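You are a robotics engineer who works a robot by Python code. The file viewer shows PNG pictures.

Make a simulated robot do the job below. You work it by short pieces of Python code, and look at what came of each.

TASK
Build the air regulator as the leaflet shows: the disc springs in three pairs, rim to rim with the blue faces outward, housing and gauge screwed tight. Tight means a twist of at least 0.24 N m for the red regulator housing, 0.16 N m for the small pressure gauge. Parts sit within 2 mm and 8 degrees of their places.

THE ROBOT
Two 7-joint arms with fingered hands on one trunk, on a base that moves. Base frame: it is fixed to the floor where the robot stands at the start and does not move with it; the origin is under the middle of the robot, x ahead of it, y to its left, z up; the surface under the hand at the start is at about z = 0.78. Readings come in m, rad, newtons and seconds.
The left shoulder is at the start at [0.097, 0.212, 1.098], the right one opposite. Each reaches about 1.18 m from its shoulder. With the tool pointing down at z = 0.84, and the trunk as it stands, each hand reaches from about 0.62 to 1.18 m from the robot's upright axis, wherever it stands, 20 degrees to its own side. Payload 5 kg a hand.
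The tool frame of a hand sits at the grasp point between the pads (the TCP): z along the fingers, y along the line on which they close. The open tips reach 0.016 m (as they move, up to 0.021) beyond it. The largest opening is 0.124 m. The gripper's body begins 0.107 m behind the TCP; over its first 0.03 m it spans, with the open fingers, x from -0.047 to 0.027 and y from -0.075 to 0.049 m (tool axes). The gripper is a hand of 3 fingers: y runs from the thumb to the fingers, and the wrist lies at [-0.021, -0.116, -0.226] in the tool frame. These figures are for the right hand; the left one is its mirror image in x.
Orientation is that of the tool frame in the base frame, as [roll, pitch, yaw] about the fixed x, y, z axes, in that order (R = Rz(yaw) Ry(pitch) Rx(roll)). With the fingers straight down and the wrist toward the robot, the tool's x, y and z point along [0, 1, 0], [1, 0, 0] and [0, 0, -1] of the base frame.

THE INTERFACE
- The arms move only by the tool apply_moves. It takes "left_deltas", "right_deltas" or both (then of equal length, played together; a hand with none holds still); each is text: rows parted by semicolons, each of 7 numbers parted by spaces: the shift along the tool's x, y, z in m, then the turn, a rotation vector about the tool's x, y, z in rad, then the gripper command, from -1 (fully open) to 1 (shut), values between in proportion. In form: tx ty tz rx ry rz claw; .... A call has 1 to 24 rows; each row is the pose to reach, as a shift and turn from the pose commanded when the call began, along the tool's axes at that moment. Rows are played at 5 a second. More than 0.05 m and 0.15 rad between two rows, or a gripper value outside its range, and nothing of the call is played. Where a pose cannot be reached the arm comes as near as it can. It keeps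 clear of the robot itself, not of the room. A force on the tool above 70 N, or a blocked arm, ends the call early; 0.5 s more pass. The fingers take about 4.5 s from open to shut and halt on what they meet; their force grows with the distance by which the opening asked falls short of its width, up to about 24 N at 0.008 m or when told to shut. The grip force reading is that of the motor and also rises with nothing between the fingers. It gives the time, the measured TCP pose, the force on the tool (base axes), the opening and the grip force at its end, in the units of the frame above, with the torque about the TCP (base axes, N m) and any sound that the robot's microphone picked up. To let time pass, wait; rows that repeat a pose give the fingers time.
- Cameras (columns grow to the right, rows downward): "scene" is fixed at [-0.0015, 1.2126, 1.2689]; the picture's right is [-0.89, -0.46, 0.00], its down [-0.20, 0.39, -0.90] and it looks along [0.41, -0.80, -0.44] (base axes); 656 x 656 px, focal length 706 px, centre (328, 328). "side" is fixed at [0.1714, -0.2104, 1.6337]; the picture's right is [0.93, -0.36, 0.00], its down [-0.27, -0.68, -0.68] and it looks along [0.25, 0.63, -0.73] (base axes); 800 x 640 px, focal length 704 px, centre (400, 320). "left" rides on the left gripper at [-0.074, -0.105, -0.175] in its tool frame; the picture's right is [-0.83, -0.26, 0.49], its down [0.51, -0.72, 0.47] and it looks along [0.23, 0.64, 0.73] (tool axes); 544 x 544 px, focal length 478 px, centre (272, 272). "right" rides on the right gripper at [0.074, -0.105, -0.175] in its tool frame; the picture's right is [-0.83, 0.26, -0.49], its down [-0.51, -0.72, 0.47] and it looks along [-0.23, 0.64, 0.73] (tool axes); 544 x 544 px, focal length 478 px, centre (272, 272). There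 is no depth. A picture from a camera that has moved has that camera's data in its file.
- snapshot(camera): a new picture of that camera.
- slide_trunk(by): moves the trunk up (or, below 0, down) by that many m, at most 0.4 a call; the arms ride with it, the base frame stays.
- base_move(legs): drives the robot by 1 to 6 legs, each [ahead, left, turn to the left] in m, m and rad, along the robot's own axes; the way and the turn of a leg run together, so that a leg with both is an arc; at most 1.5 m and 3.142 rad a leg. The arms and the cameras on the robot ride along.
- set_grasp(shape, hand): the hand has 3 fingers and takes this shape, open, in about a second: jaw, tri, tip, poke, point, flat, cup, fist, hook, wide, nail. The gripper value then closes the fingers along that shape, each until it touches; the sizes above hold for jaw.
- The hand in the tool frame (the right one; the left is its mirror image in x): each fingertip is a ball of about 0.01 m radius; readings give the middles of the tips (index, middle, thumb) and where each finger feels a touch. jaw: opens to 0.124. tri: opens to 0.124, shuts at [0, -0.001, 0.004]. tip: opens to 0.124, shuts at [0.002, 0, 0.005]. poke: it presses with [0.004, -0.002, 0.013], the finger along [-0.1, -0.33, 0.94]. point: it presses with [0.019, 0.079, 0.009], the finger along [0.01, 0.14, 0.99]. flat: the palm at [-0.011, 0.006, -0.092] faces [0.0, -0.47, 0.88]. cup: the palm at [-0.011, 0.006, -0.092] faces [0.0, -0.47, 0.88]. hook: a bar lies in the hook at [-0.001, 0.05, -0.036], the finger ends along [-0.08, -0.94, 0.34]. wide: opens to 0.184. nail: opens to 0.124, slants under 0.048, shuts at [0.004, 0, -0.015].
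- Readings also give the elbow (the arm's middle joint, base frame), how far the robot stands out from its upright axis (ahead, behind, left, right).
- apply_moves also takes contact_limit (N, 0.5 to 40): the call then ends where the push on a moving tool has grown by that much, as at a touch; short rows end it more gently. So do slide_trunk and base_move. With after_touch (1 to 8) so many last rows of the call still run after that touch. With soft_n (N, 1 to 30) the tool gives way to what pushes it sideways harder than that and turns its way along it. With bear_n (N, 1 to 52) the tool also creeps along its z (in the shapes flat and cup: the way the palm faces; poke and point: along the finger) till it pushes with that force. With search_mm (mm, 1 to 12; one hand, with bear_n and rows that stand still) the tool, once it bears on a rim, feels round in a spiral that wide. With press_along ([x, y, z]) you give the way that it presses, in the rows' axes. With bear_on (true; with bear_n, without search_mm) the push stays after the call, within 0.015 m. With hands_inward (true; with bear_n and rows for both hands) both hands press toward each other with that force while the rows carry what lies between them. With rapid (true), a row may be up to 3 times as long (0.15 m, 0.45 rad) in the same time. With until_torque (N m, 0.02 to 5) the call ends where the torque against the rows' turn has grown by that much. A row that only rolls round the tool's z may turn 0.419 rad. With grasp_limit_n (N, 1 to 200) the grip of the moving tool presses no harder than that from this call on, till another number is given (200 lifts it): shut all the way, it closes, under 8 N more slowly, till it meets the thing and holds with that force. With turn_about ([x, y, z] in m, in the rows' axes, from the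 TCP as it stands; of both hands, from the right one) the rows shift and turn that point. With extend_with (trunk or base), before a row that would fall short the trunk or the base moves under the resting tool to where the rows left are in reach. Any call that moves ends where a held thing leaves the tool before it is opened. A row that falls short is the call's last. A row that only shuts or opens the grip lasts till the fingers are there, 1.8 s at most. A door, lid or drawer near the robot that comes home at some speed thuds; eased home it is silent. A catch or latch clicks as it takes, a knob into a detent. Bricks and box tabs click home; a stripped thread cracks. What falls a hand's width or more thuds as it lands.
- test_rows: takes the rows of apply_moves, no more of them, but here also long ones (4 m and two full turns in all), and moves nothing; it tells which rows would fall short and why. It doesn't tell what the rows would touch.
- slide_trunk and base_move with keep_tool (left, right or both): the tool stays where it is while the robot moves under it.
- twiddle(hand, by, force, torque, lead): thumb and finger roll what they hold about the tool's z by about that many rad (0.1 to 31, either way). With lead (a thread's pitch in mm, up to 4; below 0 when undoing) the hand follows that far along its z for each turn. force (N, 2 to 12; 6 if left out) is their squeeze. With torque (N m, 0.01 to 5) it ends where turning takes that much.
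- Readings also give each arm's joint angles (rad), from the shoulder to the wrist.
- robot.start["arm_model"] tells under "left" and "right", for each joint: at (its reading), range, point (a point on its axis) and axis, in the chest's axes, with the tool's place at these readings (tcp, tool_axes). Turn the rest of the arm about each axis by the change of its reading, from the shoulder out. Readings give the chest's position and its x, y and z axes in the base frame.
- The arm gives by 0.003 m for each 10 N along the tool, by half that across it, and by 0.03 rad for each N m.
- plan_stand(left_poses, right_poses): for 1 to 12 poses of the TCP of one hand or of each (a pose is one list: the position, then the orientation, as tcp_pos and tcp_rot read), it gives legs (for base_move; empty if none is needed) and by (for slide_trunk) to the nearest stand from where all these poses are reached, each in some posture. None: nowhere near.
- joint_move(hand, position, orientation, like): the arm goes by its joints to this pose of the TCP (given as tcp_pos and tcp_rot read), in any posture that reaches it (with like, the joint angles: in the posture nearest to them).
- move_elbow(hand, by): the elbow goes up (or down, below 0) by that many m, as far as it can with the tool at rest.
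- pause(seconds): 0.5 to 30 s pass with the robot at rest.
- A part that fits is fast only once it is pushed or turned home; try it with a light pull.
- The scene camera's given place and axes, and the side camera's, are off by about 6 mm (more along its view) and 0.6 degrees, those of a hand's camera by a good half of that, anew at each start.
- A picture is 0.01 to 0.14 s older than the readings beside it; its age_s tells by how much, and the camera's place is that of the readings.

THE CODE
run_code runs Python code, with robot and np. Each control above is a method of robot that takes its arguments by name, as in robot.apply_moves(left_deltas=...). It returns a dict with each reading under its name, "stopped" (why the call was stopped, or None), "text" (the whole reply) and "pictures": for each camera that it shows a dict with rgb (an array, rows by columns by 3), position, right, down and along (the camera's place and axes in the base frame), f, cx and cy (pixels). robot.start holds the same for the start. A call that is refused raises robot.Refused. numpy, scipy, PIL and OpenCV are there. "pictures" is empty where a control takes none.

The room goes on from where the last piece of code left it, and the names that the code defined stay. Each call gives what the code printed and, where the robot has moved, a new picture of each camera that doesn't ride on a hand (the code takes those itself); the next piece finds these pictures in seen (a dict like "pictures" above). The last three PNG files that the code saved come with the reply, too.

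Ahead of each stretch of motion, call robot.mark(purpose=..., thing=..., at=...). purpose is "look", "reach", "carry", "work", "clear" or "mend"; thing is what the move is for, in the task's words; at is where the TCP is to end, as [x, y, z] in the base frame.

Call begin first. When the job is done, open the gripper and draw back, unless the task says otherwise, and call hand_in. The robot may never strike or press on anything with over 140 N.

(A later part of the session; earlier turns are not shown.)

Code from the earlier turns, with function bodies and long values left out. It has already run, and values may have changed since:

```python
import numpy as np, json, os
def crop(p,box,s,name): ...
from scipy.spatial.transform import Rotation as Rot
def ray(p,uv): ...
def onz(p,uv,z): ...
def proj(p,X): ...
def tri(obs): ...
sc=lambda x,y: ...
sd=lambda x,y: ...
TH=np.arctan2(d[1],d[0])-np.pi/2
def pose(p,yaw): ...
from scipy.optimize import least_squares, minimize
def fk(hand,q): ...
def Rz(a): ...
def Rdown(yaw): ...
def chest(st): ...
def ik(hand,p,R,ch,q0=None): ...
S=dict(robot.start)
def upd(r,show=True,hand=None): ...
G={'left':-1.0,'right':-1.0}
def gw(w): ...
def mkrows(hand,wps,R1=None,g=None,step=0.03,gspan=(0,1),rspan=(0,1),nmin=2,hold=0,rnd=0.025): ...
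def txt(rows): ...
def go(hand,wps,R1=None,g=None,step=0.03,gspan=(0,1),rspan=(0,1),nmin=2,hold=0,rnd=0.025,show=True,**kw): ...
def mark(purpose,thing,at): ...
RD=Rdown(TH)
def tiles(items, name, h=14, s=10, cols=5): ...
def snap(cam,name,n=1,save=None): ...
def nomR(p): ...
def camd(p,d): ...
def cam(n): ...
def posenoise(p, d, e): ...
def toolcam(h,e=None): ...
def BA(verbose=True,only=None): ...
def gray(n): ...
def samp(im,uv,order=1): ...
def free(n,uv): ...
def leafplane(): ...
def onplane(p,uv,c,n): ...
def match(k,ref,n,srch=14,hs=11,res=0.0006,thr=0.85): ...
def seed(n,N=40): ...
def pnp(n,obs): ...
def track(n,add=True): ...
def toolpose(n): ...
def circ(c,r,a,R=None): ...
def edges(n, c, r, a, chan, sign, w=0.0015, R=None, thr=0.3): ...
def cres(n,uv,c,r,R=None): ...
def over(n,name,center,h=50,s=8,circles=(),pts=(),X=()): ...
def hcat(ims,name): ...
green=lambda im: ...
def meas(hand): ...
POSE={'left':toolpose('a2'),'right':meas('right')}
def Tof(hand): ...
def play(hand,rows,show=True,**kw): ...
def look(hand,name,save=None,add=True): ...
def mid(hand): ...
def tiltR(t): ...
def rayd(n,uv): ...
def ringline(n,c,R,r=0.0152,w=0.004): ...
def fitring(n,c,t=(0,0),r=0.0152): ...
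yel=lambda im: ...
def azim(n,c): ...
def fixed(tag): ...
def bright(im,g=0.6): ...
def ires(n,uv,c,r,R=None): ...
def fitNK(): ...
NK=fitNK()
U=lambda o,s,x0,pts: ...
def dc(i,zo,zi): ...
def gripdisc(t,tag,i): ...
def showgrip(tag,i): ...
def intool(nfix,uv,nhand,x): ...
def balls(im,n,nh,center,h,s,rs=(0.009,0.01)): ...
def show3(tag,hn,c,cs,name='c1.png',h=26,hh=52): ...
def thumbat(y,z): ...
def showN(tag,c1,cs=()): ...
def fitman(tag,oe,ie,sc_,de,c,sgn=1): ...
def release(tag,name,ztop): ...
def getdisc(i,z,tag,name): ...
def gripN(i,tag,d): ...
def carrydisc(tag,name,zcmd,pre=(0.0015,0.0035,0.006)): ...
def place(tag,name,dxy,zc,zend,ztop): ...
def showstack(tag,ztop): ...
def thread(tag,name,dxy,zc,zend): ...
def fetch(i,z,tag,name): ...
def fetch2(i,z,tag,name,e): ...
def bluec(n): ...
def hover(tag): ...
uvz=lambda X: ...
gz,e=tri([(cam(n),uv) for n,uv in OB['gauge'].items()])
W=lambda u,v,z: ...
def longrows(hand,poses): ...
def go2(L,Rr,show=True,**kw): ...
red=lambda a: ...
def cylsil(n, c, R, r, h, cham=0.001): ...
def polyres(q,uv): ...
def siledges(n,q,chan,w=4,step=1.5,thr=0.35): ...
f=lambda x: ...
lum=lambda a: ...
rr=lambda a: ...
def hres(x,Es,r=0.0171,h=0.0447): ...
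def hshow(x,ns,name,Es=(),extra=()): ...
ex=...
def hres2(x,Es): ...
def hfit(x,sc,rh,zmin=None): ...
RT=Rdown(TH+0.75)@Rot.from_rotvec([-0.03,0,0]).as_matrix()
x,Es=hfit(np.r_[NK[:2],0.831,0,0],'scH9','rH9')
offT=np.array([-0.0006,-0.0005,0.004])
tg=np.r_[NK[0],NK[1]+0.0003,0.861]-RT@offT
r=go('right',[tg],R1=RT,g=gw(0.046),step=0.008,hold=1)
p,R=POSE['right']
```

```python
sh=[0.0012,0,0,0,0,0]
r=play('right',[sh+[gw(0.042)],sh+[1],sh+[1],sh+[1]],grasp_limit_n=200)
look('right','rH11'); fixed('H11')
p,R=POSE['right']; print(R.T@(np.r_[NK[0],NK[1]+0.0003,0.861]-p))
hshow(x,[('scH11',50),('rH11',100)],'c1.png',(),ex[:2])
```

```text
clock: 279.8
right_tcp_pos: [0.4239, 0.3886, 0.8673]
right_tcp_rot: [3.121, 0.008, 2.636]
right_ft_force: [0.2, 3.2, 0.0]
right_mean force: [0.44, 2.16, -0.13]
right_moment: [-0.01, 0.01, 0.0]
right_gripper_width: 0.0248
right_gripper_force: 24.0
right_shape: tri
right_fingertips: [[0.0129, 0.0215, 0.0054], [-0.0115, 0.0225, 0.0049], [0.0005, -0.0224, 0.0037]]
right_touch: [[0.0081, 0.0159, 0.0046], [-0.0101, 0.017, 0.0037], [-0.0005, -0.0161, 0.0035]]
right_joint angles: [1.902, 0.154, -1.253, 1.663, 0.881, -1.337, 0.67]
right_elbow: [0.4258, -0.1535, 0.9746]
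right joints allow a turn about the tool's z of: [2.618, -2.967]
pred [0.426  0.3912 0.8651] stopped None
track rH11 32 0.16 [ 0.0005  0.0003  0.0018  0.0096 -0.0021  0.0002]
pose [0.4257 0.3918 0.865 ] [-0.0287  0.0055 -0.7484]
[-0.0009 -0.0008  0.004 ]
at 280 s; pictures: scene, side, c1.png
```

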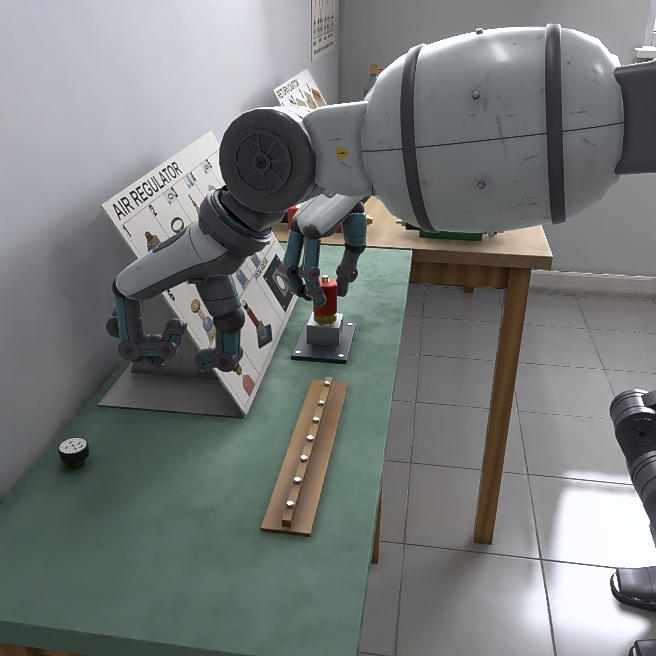

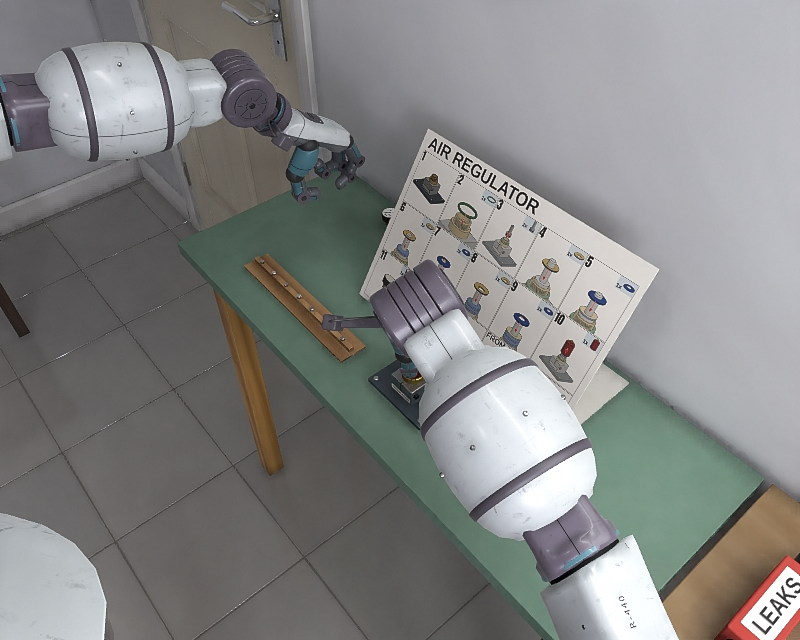

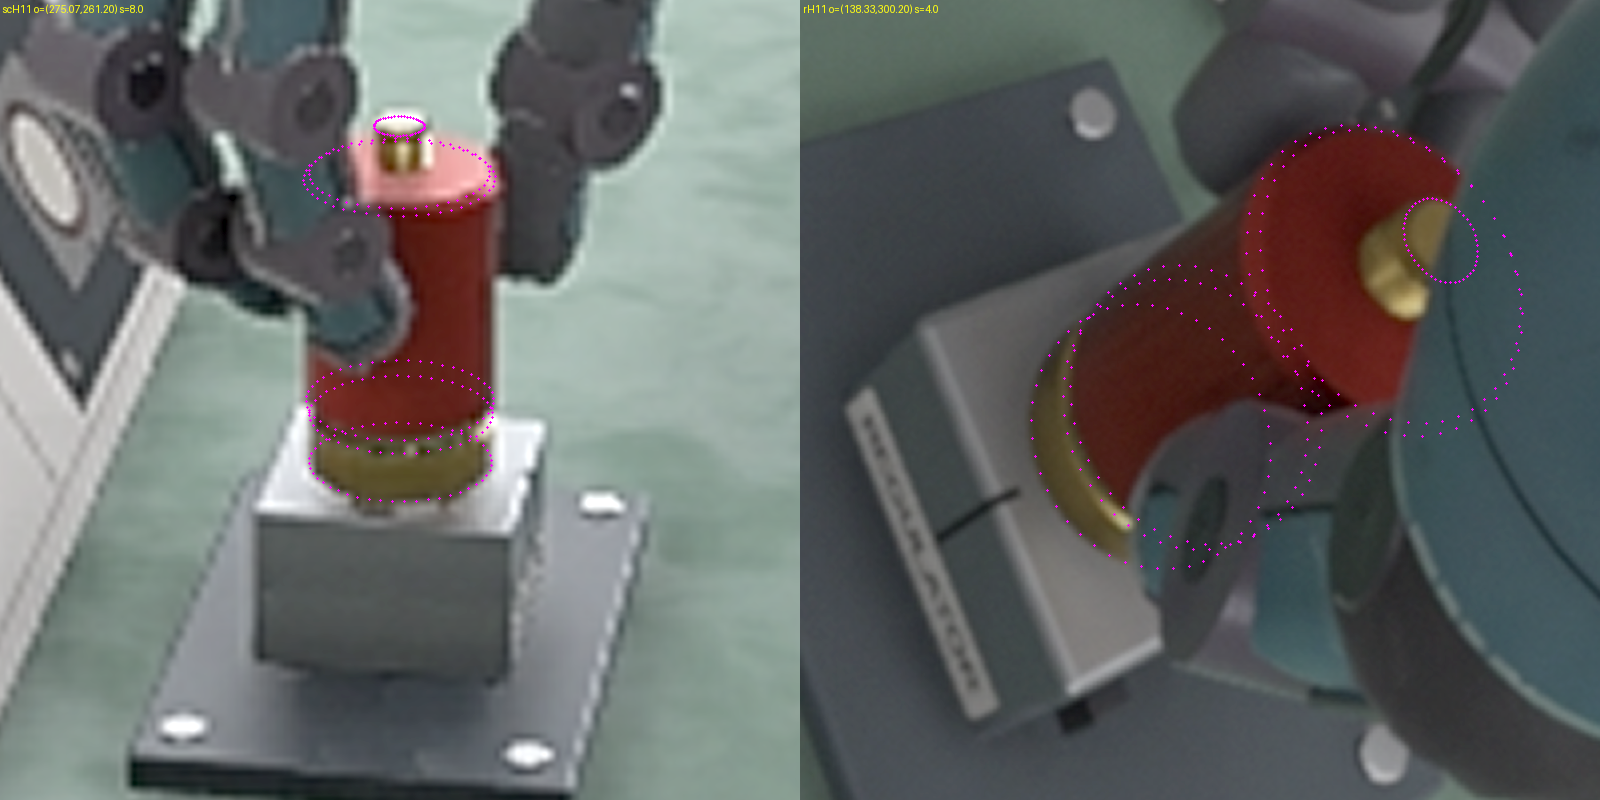

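```python
p,R=POSE['right']; dn=R.T@np.array([0,0,-1.])
mark('work','red regulator housing',p)
rows=[np.r_[dn*a*0.0012/6.28,dn*a,1] for a in 0.035*np.arange(1,25)]
r=play('right',rows,until_torque=0.32,turn_about=[-0.0005,0.0005,0.004])
look('right','rH12'); fixed('H12')
p,R=POSE['right']; print(R.T@(np.r_[NK[0],NK[1]+0.0003,0.861]-p))
hshow(x,[('scH12',50),('rH12',100)],'c1.png',(),ex[:2])
```

```text
clock: 282.8
right_tcp_pos: [0.4222, 0.3903, 0.8666]
right_tcp_rot: [3.12, 0.006, 2.385]
right_ft_force: [-0.4, 1.4, -0.8]
right_moment: [-0.01, -0.01, 0.26]
right_gripper_width: 0.0251
right_gripper_force: 24.1
right_shape: tri
right_fingertips: [[0.012, 0.0196, 0.0052], [-0.0123, 0.0238, 0.0051], [-0.002, -0.0225, 0.0037]]
right_touch: [[0.0089, 0.0144, 0.0046], [-0.0098, 0.0174, 0.0041], [-0.0005, -0.015, 0.0026]]
right_joint angles: [1.901, 0.115, -1.271, 1.677, 0.752, -1.47, 0.935]
right_elbow: [0.4204, -0.1324, 0.9719]
right joints allow a turn about the tool's z of: [2.269, -3.142]
stopped in row 9 (right hand): the torque grew by the amount asked; the commanded pose is now the measured one
pred [0.4257 0.3918 0.8649] stopped stopped in row 9 (right hand): the torque grew by the amount asked; the commanded pose is now the measured one
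track rH12 33 0.16 [ 0.001  -0.0005  0.0023  0.0108 -0.0031  0.0006]
pose [0.4245 0.3928 0.8649] [-0.0279  0.0064 -0.4991]
[-0.0027 -0.0004  0.0039]
at 283 s; pictures: scene, side, c1.png
```

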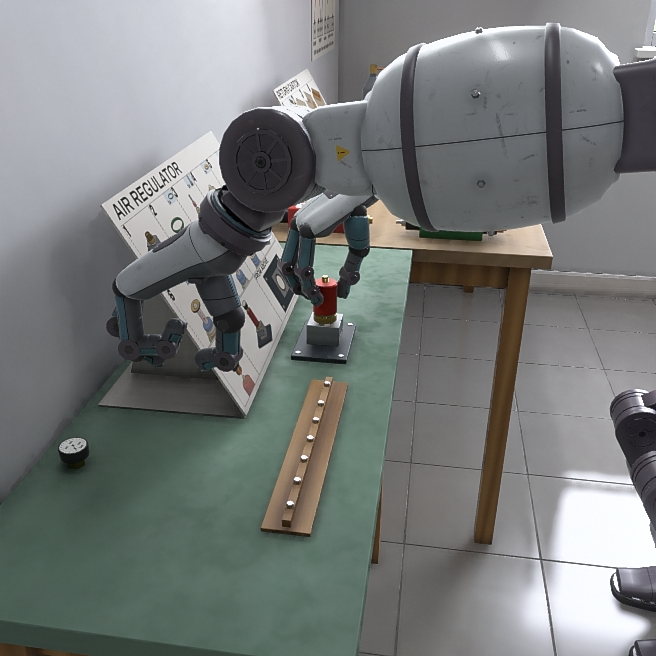

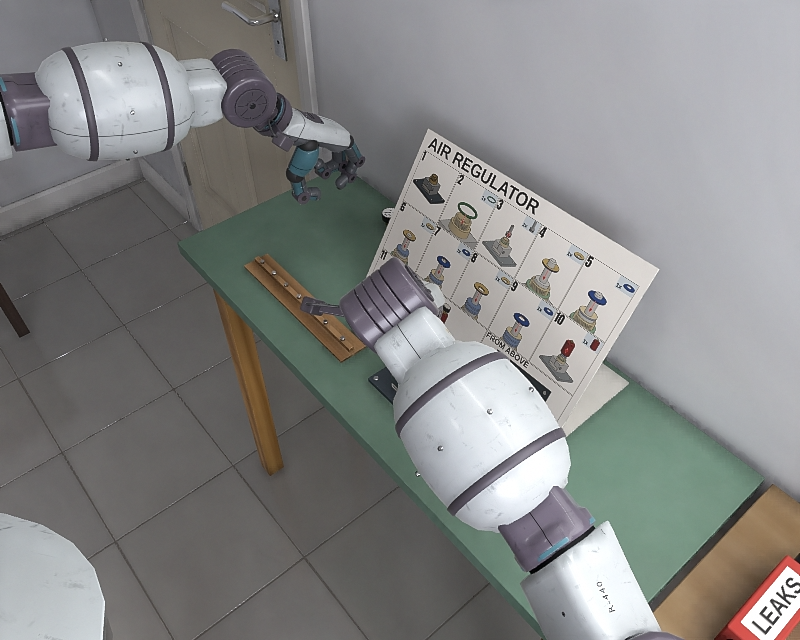

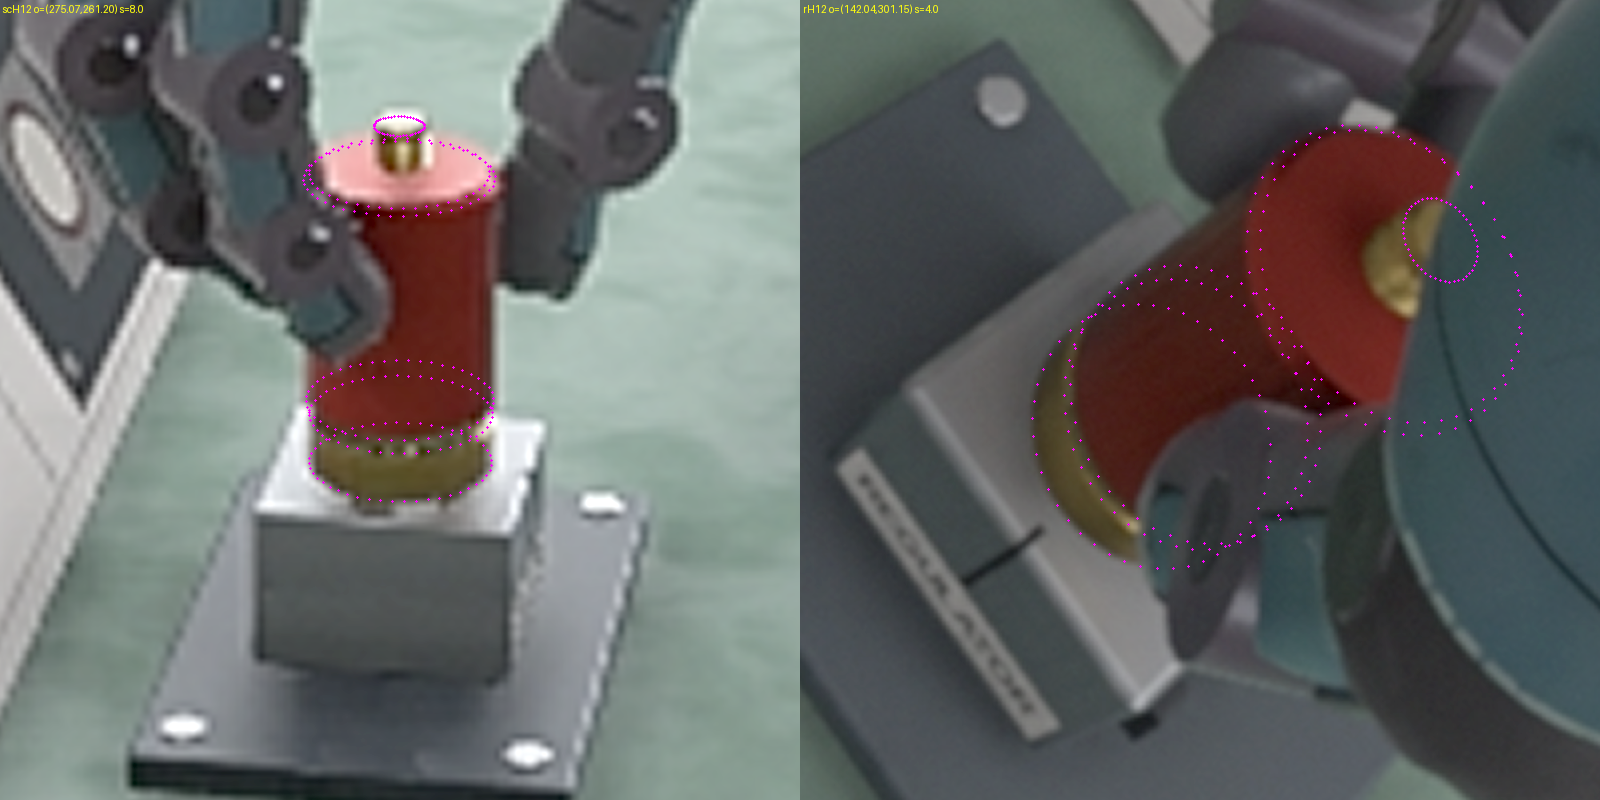

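```python
for i in range(3):
    q=robot.snapshot(camera='scene'); print({k:v for k,v in q.items() if k in('clock','right_moment','right_ft_force')}, q['text'][:100])
```

```text
{} taken
{} taken
{} taken
at 283 s; pictures: none, as the robot has not moved
```

```python
for i in range(3):
    q=upd(robot.pause(seconds=0.5),False); print({k:v for k,v in q.items() if k in('clock','right_moment','right_mean force')})
```

```text
{'clock': 283.3, 'right_mean force': [-0.1, 2.29, 0.14], 'right_moment': [0.02, 0.02, 0.3]}
{'clock': 283.8, 'right_mean force': [-0.49, 2.24, 0.3], 'right_moment': [0.0, -0.02, 0.29]}
{'clock': 284.3, 'right_mean force': [-0.7, 2.65, -0.23], 'right_moment': [-0.01, 0.01, 0.31]}
at 284 s; pictures: scene, side
```

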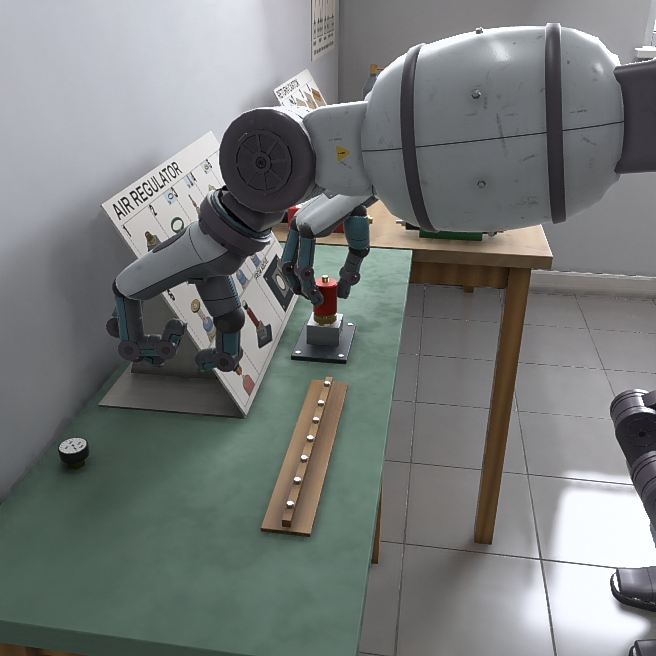

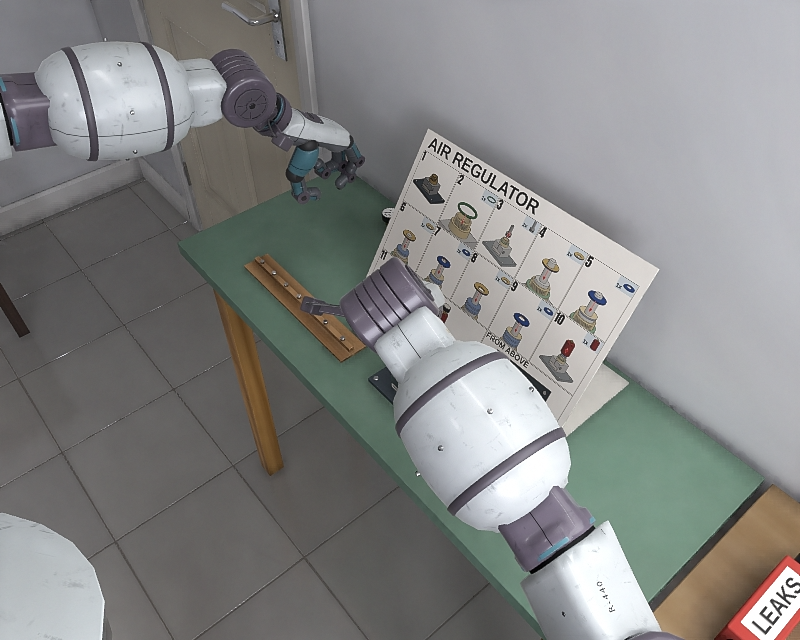

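```python
snap('left','lG0',save='l.png')
p,R=meas('left')
pts=[p+R@np.array([0.005,y,z]) for y in(0.04,0.05,0.06,0.07) for z in (0,-0.02,-0.04,-0.06,-0.08,-0.1)]
bright(over('scH12',None,p+R@np.array([0,0.02,-0.05]),80,6,X=pts),0.7).save('c1.png')
p,R=toolpose('rH6')
pts=[p+R@np.array([0.0,y,z]) for y in(0.04,0.05,0.06,0.07) for z in (0,-0.02,-0.04,-0.06,-0.08,-0.1)]
bright(over('scH6',None,p+R@np.array([0,0.02,-0.05]),60,8,X=pts),0.7).save('c2.png')
```

```text
at 284 s; pictures: l.png, c1.png, c2.png
```

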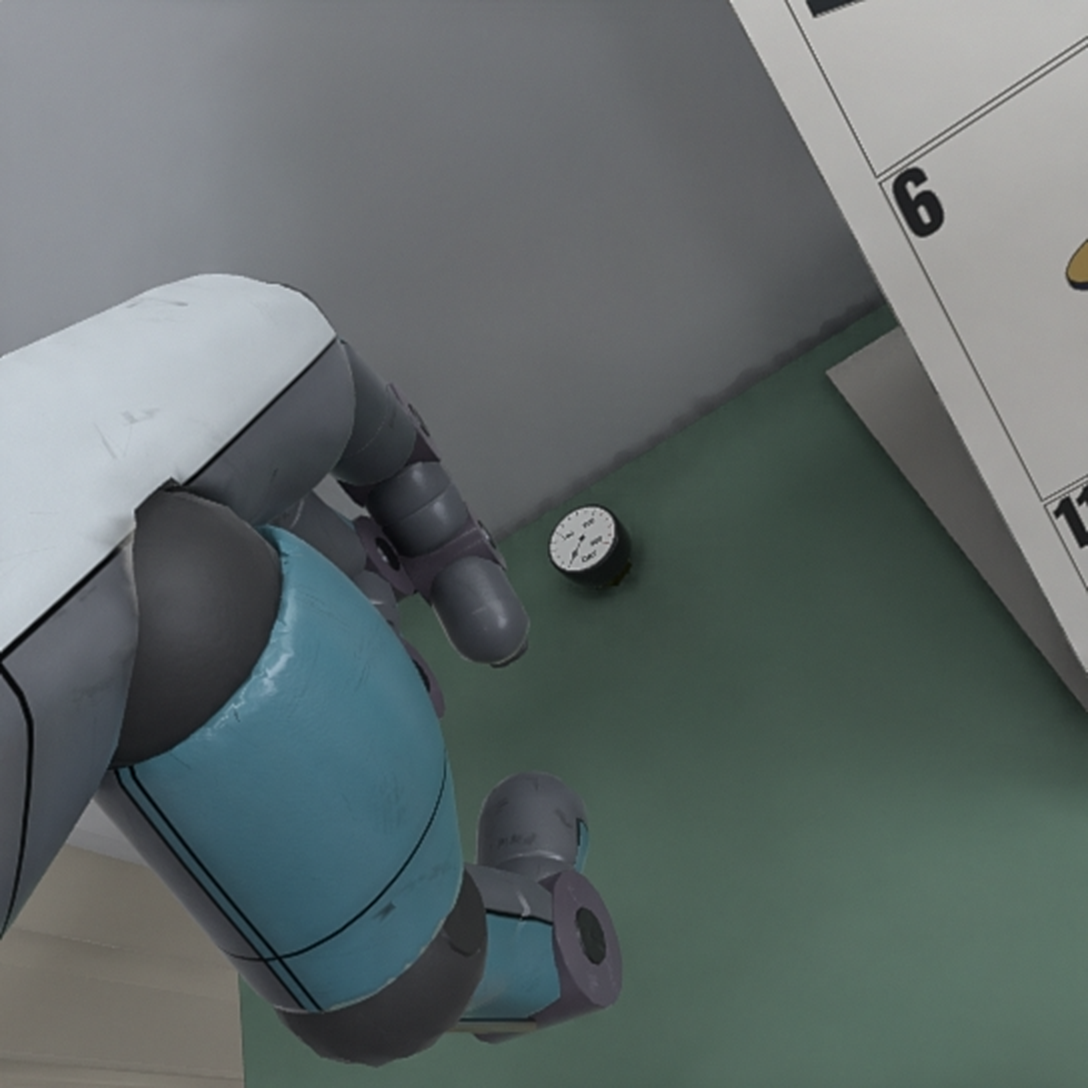

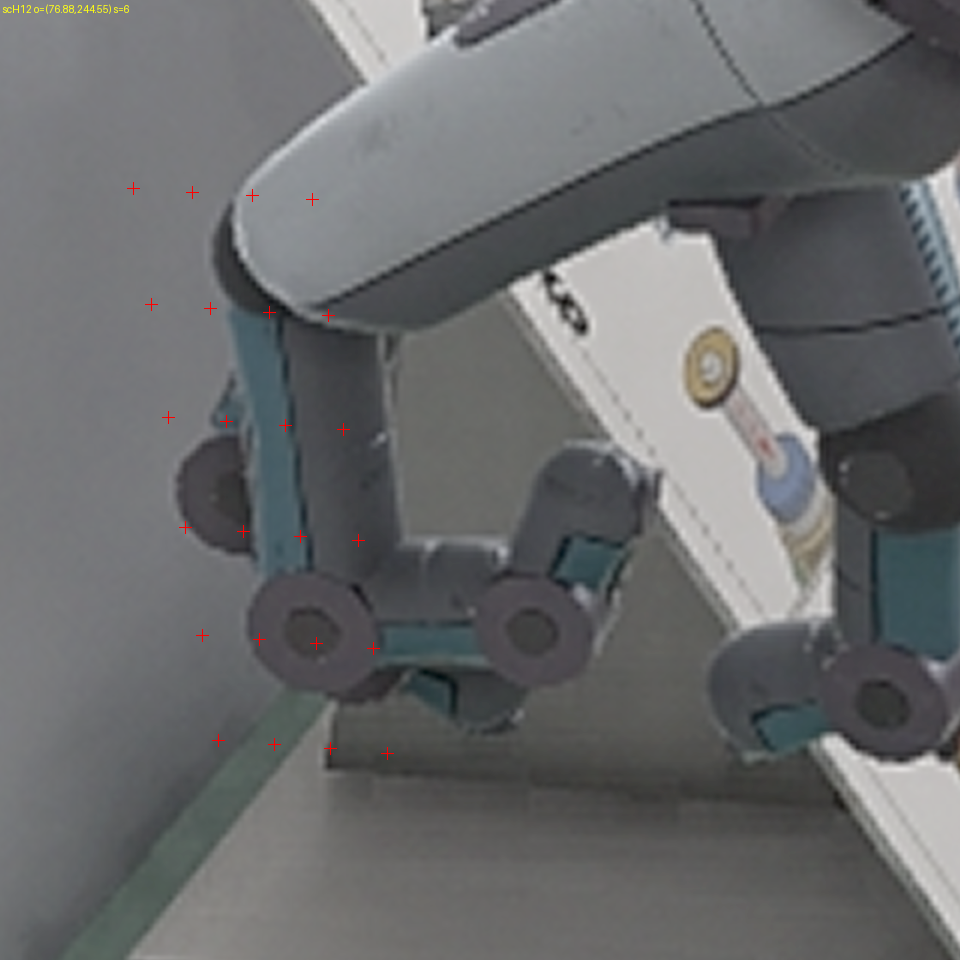

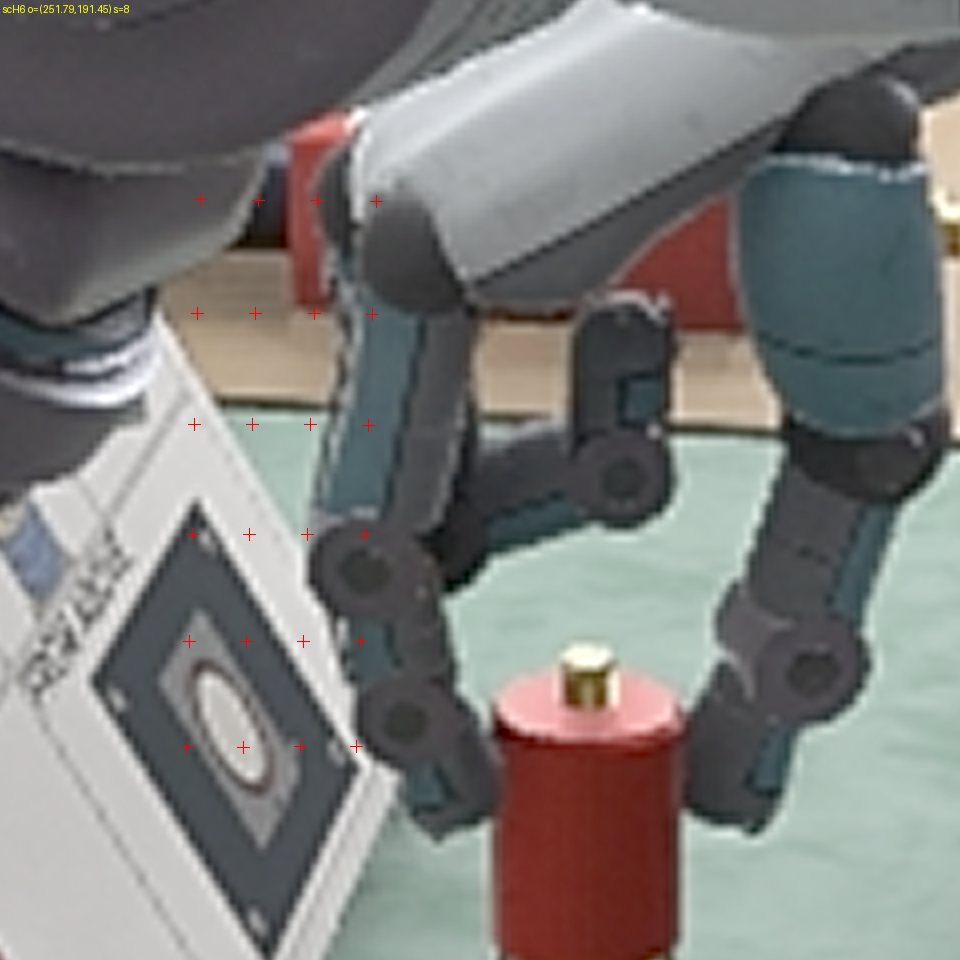

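```python
tgR=W(0.57,-0.11,0.97)
mark('clear','red regulator housing',tgR)
r=play('right',[[0,0,0,0,0,0,gw(0.052)]],show=False); print(S['right_gripper_width'],S['right_gripper_force'],S['right_moment'])
RG=RD@Rot.from_rotvec([-0.06,0,0]).as_matrix()
mark('reach','small pressure gauge',[gz[0],gz[1],0.802])
upd(robot.set_grasp(shape='tip',hand='left'),False); G['left']=-1
p,R=POSE['right']
L=dict(wps=[W(0.735,0.570,0.836)],R1=RG,g=gw(0.038),gspan=(0,0.3),step=0.035)
Rr=dict(wps=[np.r_[p[:2],0.945],tgR],R1=RD,step=0.03,rspan=(0.15,1))
rows=mkrows('right',**Rr); print(len(rows),robot.test_rows(right_deltas=txt(rows))['text'])
if S['right_gripper_width']>0.045:
    r=go2(L,Rr)
    snap('left','lG1',save='l.png'); fixed('G1')
```

```text
0.0523 0.0 [-0.01, -0.03, 0.0]
20 every row is in reach
right fingertips at the last pose, as now bent (base frame): [[0.601, 0.094, 0.969], [0.609, 0.071, 0.969], [0.535, 0.06, 0.971]]
clock: 291.8
left_tcp_pos: [0.5191, 0.7724, 0.8356]
left_tcp_rot: [3.083, -0.004, 1.891]
left_ft_force: [0.4, 0.6, 0.5]
left_moment: [-0.02, 0.01, -0.01]
left_gripper_width: 0.0385
left_gripper_force: 0.0
left_shape: tip
left_fingertips: [[-0.0006, 0.0274, 0.0047], [0.0128, -0.0037, -0.058], [-0.0006, -0.0296, 0.0034]]
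left_joint angles: [-0.632, 2.185, 0.857, 1.091, 1.944, -0.569, 0.012]
left_elbow: [-0.0059, 0.5867, 1.1699]
right_tcp_pos: [0.572, 0.0717, 0.9751]
right_tcp_rot: [-3.14, 0.004, 1.879]
right_ft_force: [0.9, -0.1, -0.3]
right_moment: [0.03, -0.02, -0.01]
right_gripper_width: 0.0524
right_gripper_force: 0.1
right_shape: tri
right_fingertips: [[0.0124, 0.0366, 0.0054], [-0.0115, 0.036, 0.0056], [-0.0001, -0.0378, 0.0029]]
right_joint angles: [1.939, 0.646, -1.035, 1.955, 0.899, -1.738, 1.07]
right_elbow: [0.4307, -0.3857, 1.0196]
left joints allow a turn about the tool's z of: [0.873, -1.92]
right joints allow a turn about the tool's z of: [2.269, -3.84]
trunk travel left (down, up): [-0.289, 0.274]
robot x, y, heading: [-0.1823, -0.0951, 0.325]
stands out: [0.999, 0.295, 0.692, 0.565]
chest position: [-0.1085, -0.0649, 1.1115]
chest axes: [[0.7723, 0.2587, -0.5803], [-0.3177, 0.9482, -0.0001], [0.5502, 0.1844, 0.8144]]
left pred [0.5182 0.7724 0.836 ] stopped None
right pred [0.5757 0.075  0.97  ] stopped None
at 292 s; pictures: scene, side, l.png
```

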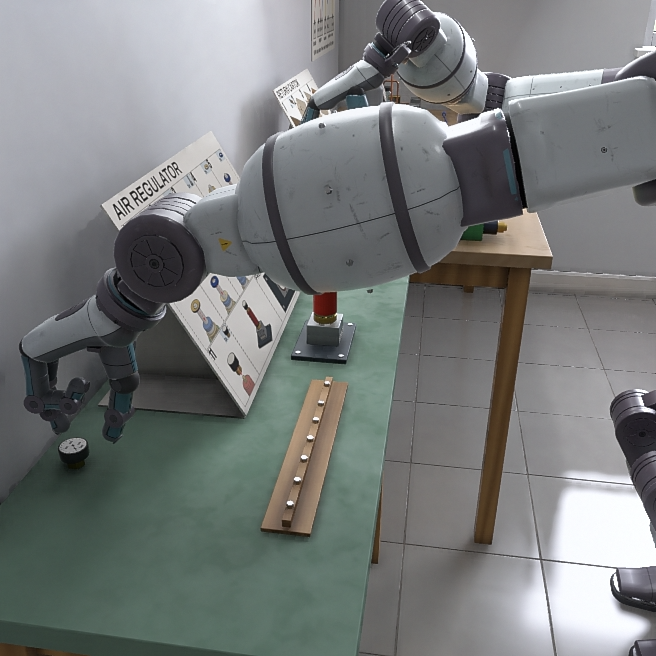

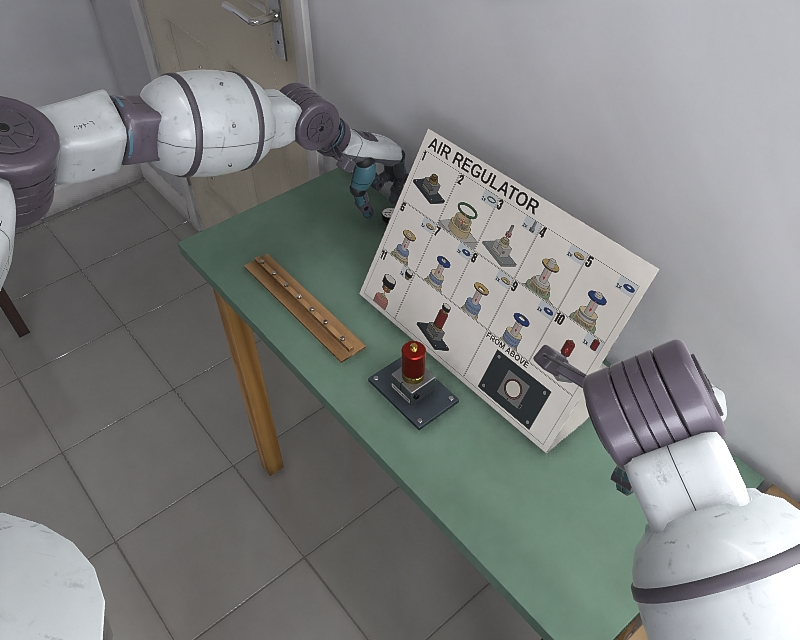

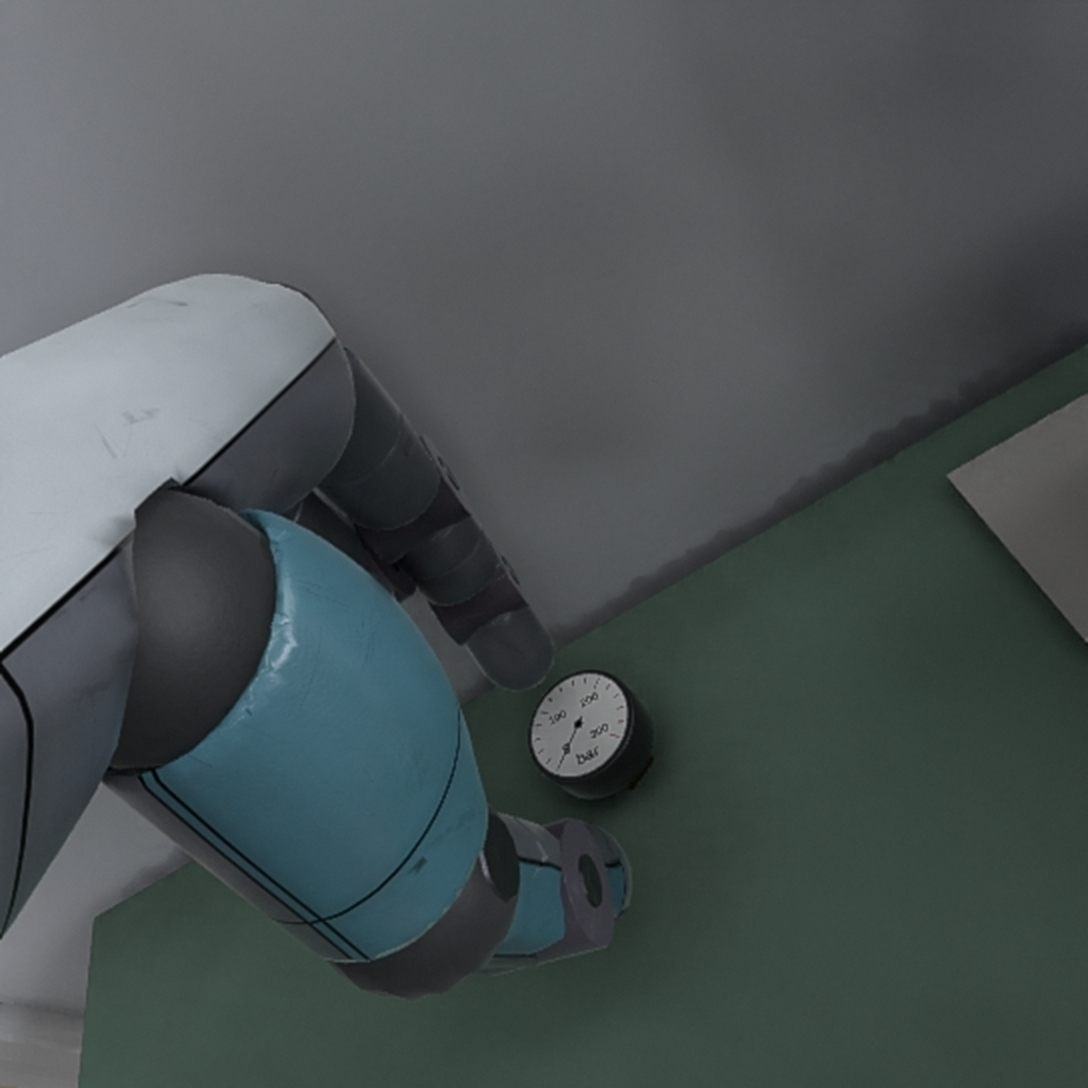

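```python
aa=np.linspace(0,2*np.pi,60,endpoint=False)
def gfit(ns,c0,r0=0.0135,tilt=False,t0=(0,0),w=0.003,fixr=None):
    x=np.r_[c0,r0,t0]
    for it in range(3):
        Eg={n:edges(n,x[:3],x[3],aa,lum,-1,w=w if it==0 else 0.0012+0.001*n.startswith('s'),R=tiltR(x[4:6]),thr=0.5) for n in ns}
        f=lambda x:np.r_[np.concatenate([ires(n,Eg[n],x[:3],x[3],tiltR(x[4:6])) for n in ns]),(x[4:6]-t0)*(1 if tilt else 1e4),0 if fixr is None else (x[3]-fixr)*3e4]
        s=least_squares(f,x,x_scale=[.001]*4+[.02]*2,loss='soft_l1',f_scale=0.2); x=s.x
    print(ns,x.round(5),np.median(abs(s.fun))); return x,Eg
xg,Eg=gfit(['lG1','scG1'],gz)
xg0,_=gfit(['lG0','scG1'],gz)
xg1,_=gfit(['rH4','scG1'],gz)
cs=[(xg[:3],xg[3]),(xg[:3]-[0,0,0.001],0.015),(xg[:3]-[0,0,0.013],0.015),(np.r_[xg[:2],0.779],0.0095)]
hcat([bright(over('lG1',None,xg[:3],50,7,cs,Eg['lG1']),0.6),bright(over('scG1',None,xg[:3],35,10,cs,Eg['scG1']),0.6)],'c1.png')
print(POSE['left'][0],meas('left')[0])
```

```text
['lG1', 'scG1'] [0.538  0.7788 0.8048 0.0143 0.     0.    ] 0.09706625974110111
['lG0', 'scG1'] [ 0.5367  0.7783  0.804   0.0143  0.     -0.    ] 0.10290146471709545
['rH4', 'scG1'] [ 0.5375  0.7774  0.803   0.0144  0.     -0.    ] 0.1323416945355076
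[0.5185 0.7724 0.8359] [0.5191 0.7724 0.8356]
at 292 s; pictures: c1.png
```

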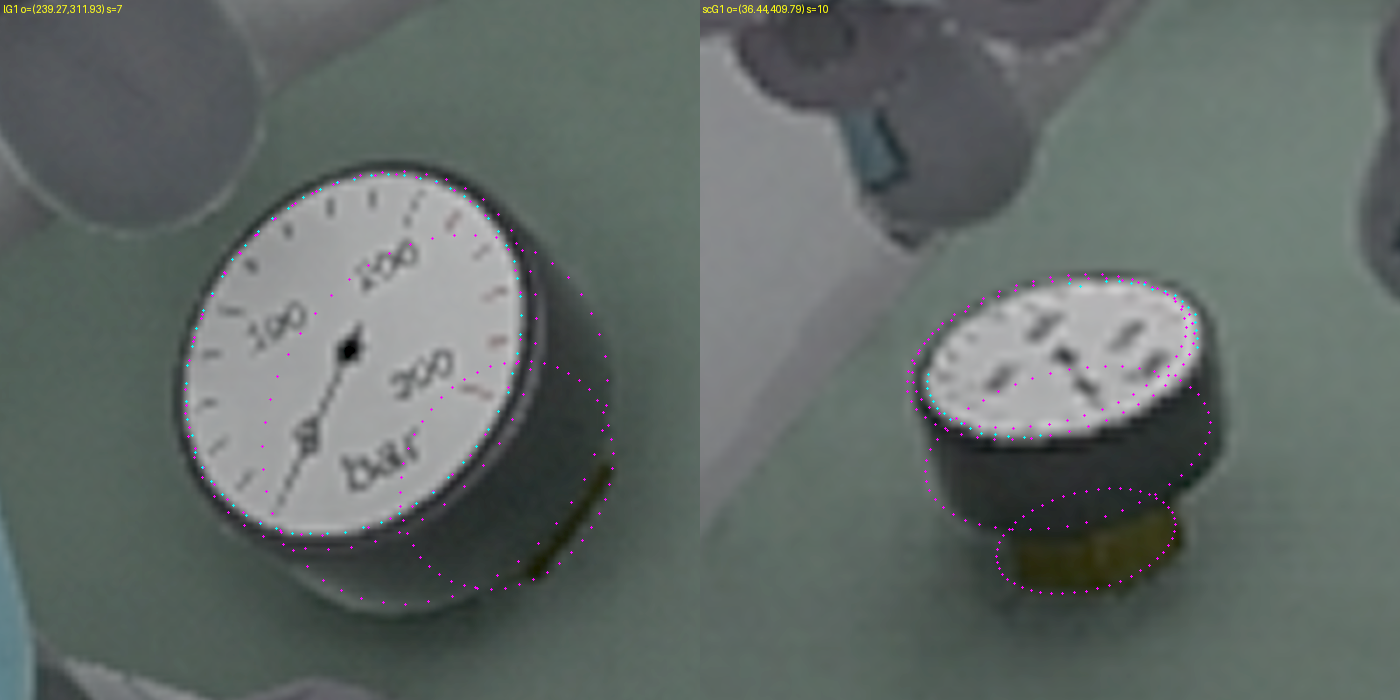

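```python
GP=np.array([0.5373,0.7786]); offG=np.array([-0.0007,-0.0005,0.004])
tg=np.r_[GP,0.7977]-RG@offG
r=go('left',[np.r_[tg[:2],0.824],tg],R1=RG,step=0.006,rnd=0.008,contact_limit=3)
snap('left','lG2'); fixed('G2')
xg,Eg=gfit(['lG2','scG2'],gz,fixr=0.0143)
p,R=meas('left'); fts=[p+R@np.array(f) for f in S['left_fingertips']]; print('dial top in tool',R.T@(xg[:3]-p),'mid',R.T@(xg[:3]-[0,0,0.0067]-p))
cs=[(xg[:3],xg[3]),(xg[:3]-[0,0,0.013],0.0158)]
hcat([bright(over('lG2',None,xg[:3],70,5,cs,Eg['lG2'],X=[fts[0],fts[2]]),0.6),bright(over('scG2',None,xg[:3],70,5,cs,Eg['scG2'],X=[fts[0],fts[2]]),0.6)],'c1.png')
```

```text
clock: 294.2
left_tcp_pos: [0.5373, 0.7797, 0.8021]
left_tcp_rot: [3.083, -0.004, 1.891]
left_ft_force: [-0.3, -0.1, -0.2]
left_moment: [-0.01, 0.01, -0.02]
left_gripper_width: 0.0385
left_gripper_force: 0.1
left_shape: tip
left_fingertips: [[-0.0006, 0.0274, 0.0047], [0.0128, -0.0037, -0.058], [-0.0006, -0.0296, 0.0034]]
left_joint angles: [-0.733, 2.234, 0.906, 0.988, 2.007, -0.546, -0.059]
left_elbow: [0.0223, 0.5829, 1.1452]
left joints allow a turn about the tool's z of: [0.698, -1.745]
pred [0.5373 0.7793 0.8017] stopped None
['lG2', 'scG2'] [ 0.5376  0.7781  0.8036  0.0143 -0.     -0.    ] 0.13912662700398448
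dial top in tool [-0.0016 -0.0001 -0.0015] mid [-0.0017 -0.0005  0.0052]
at 294 s; pictures: scene, side, c1.png
```

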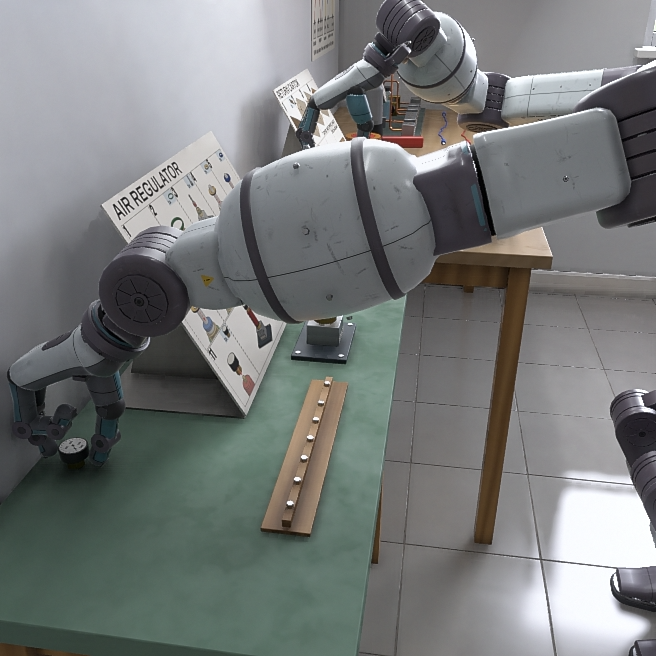

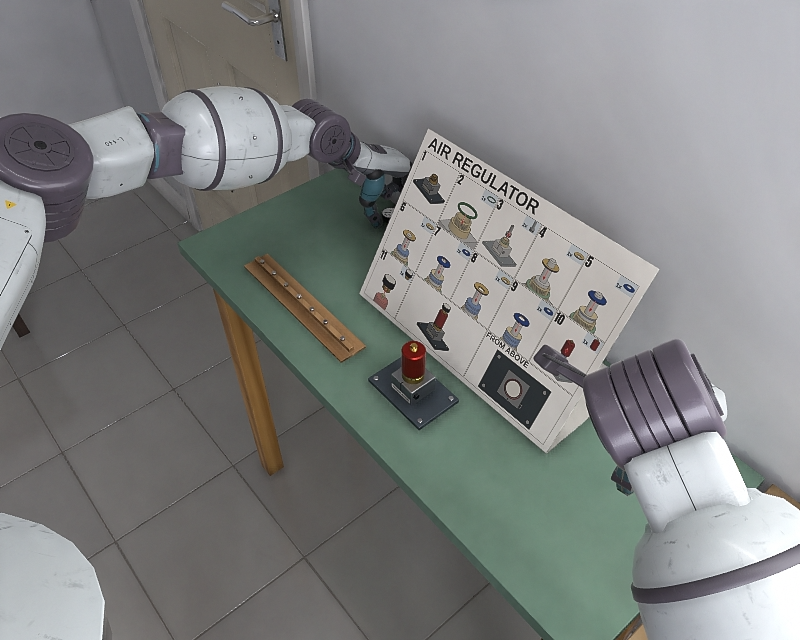

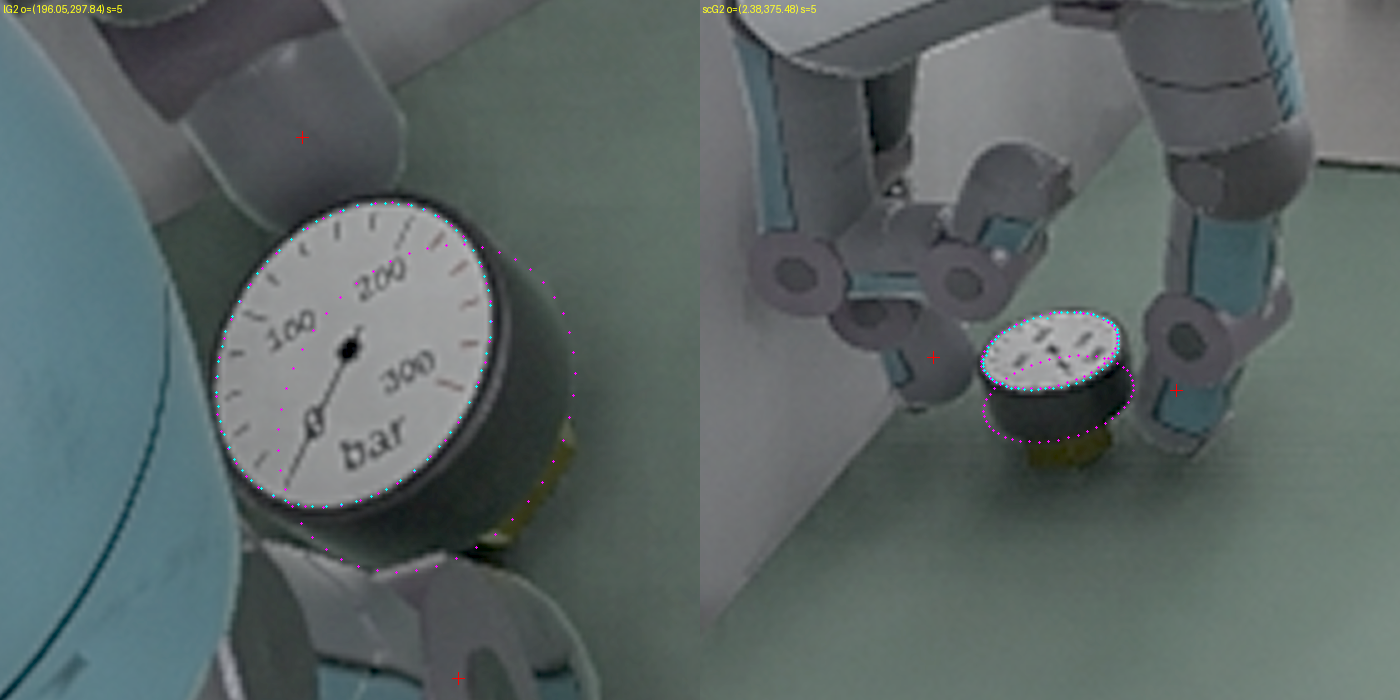

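```python
sh=[-0.0007,0,0.0005,0,0,0]
r=play('left',[sh+[G['left']],sh+[1],sh+[1]],grasp_limit_n=8)
snap('left','lG3'); fixed('G3')
xg,Eg=gfit(['lG3','scG3'],gz,fixr=0.0143,tilt=True)
p,R=meas('left'); fts=[p+R@np.array(f) for f in S['left_fingertips']]; print('dial top in tool',R.T@(xg[:3]-p),'mid',R.T@(xg[:3]-[0,0,0.0067]-p))
Rg=tiltR(xg[4:6]); cs=[(xg[:3],xg[3],Rg),(xg[:3]-Rg[:,2]*0.013,0.0158,Rg)]
hcat([bright(over('lG3',None,xg[:3],70,5,cs,Eg['lG3'],X=[fts[0],fts[2]]),0.6),bright(over('scG3',None,xg[:3],70,5,cs,Eg['scG3'],X=[fts[0],fts[2]]),0.6)],'c1.png')
```

```text
clock: 295.9
left_tcp_pos: [0.5365, 0.7788, 0.8002]
left_tcp_rot: [3.082, -0.004, 1.891]
left_ft_force: [0.1, 0.5, -0.4]
left_mean force: [-0.25, -0.21, -0.09]
left_moment: [-0.02, 0.02, 0.01]
left_gripper_width: 0.0305
left_gripper_force: 7.4
left_shape: tip
left_fingertips: [[-0.0019, 0.0223, 0.0056], [0.0121, -0.0042, -0.0669], [0.0001, -0.0241, 0.0033]]
left_touch: [[-0.0014, 0.0154, 0.0041], -, [-0.0008, -0.0157, 0.0046]]
left_joint angles: [-0.733, 2.234, 0.904, 0.99, 2.005, -0.545, -0.056]
left_elbow: [0.0205, 0.5776, 1.1467]
left joints allow a turn about the tool's z of: [0.698, -1.745]
pred [0.5376 0.7787 0.8013] stopped None
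['lG3', 'scG3'] [ 0.5387  0.778   0.8036  0.0143  0.0024 -0.0014] 0.19561712284581054
dial top in tool [-0.0014  0.002  -0.0033] mid [-0.0015  0.0016  0.0034]
at 296 s; pictures: scene, side, c1.png
```

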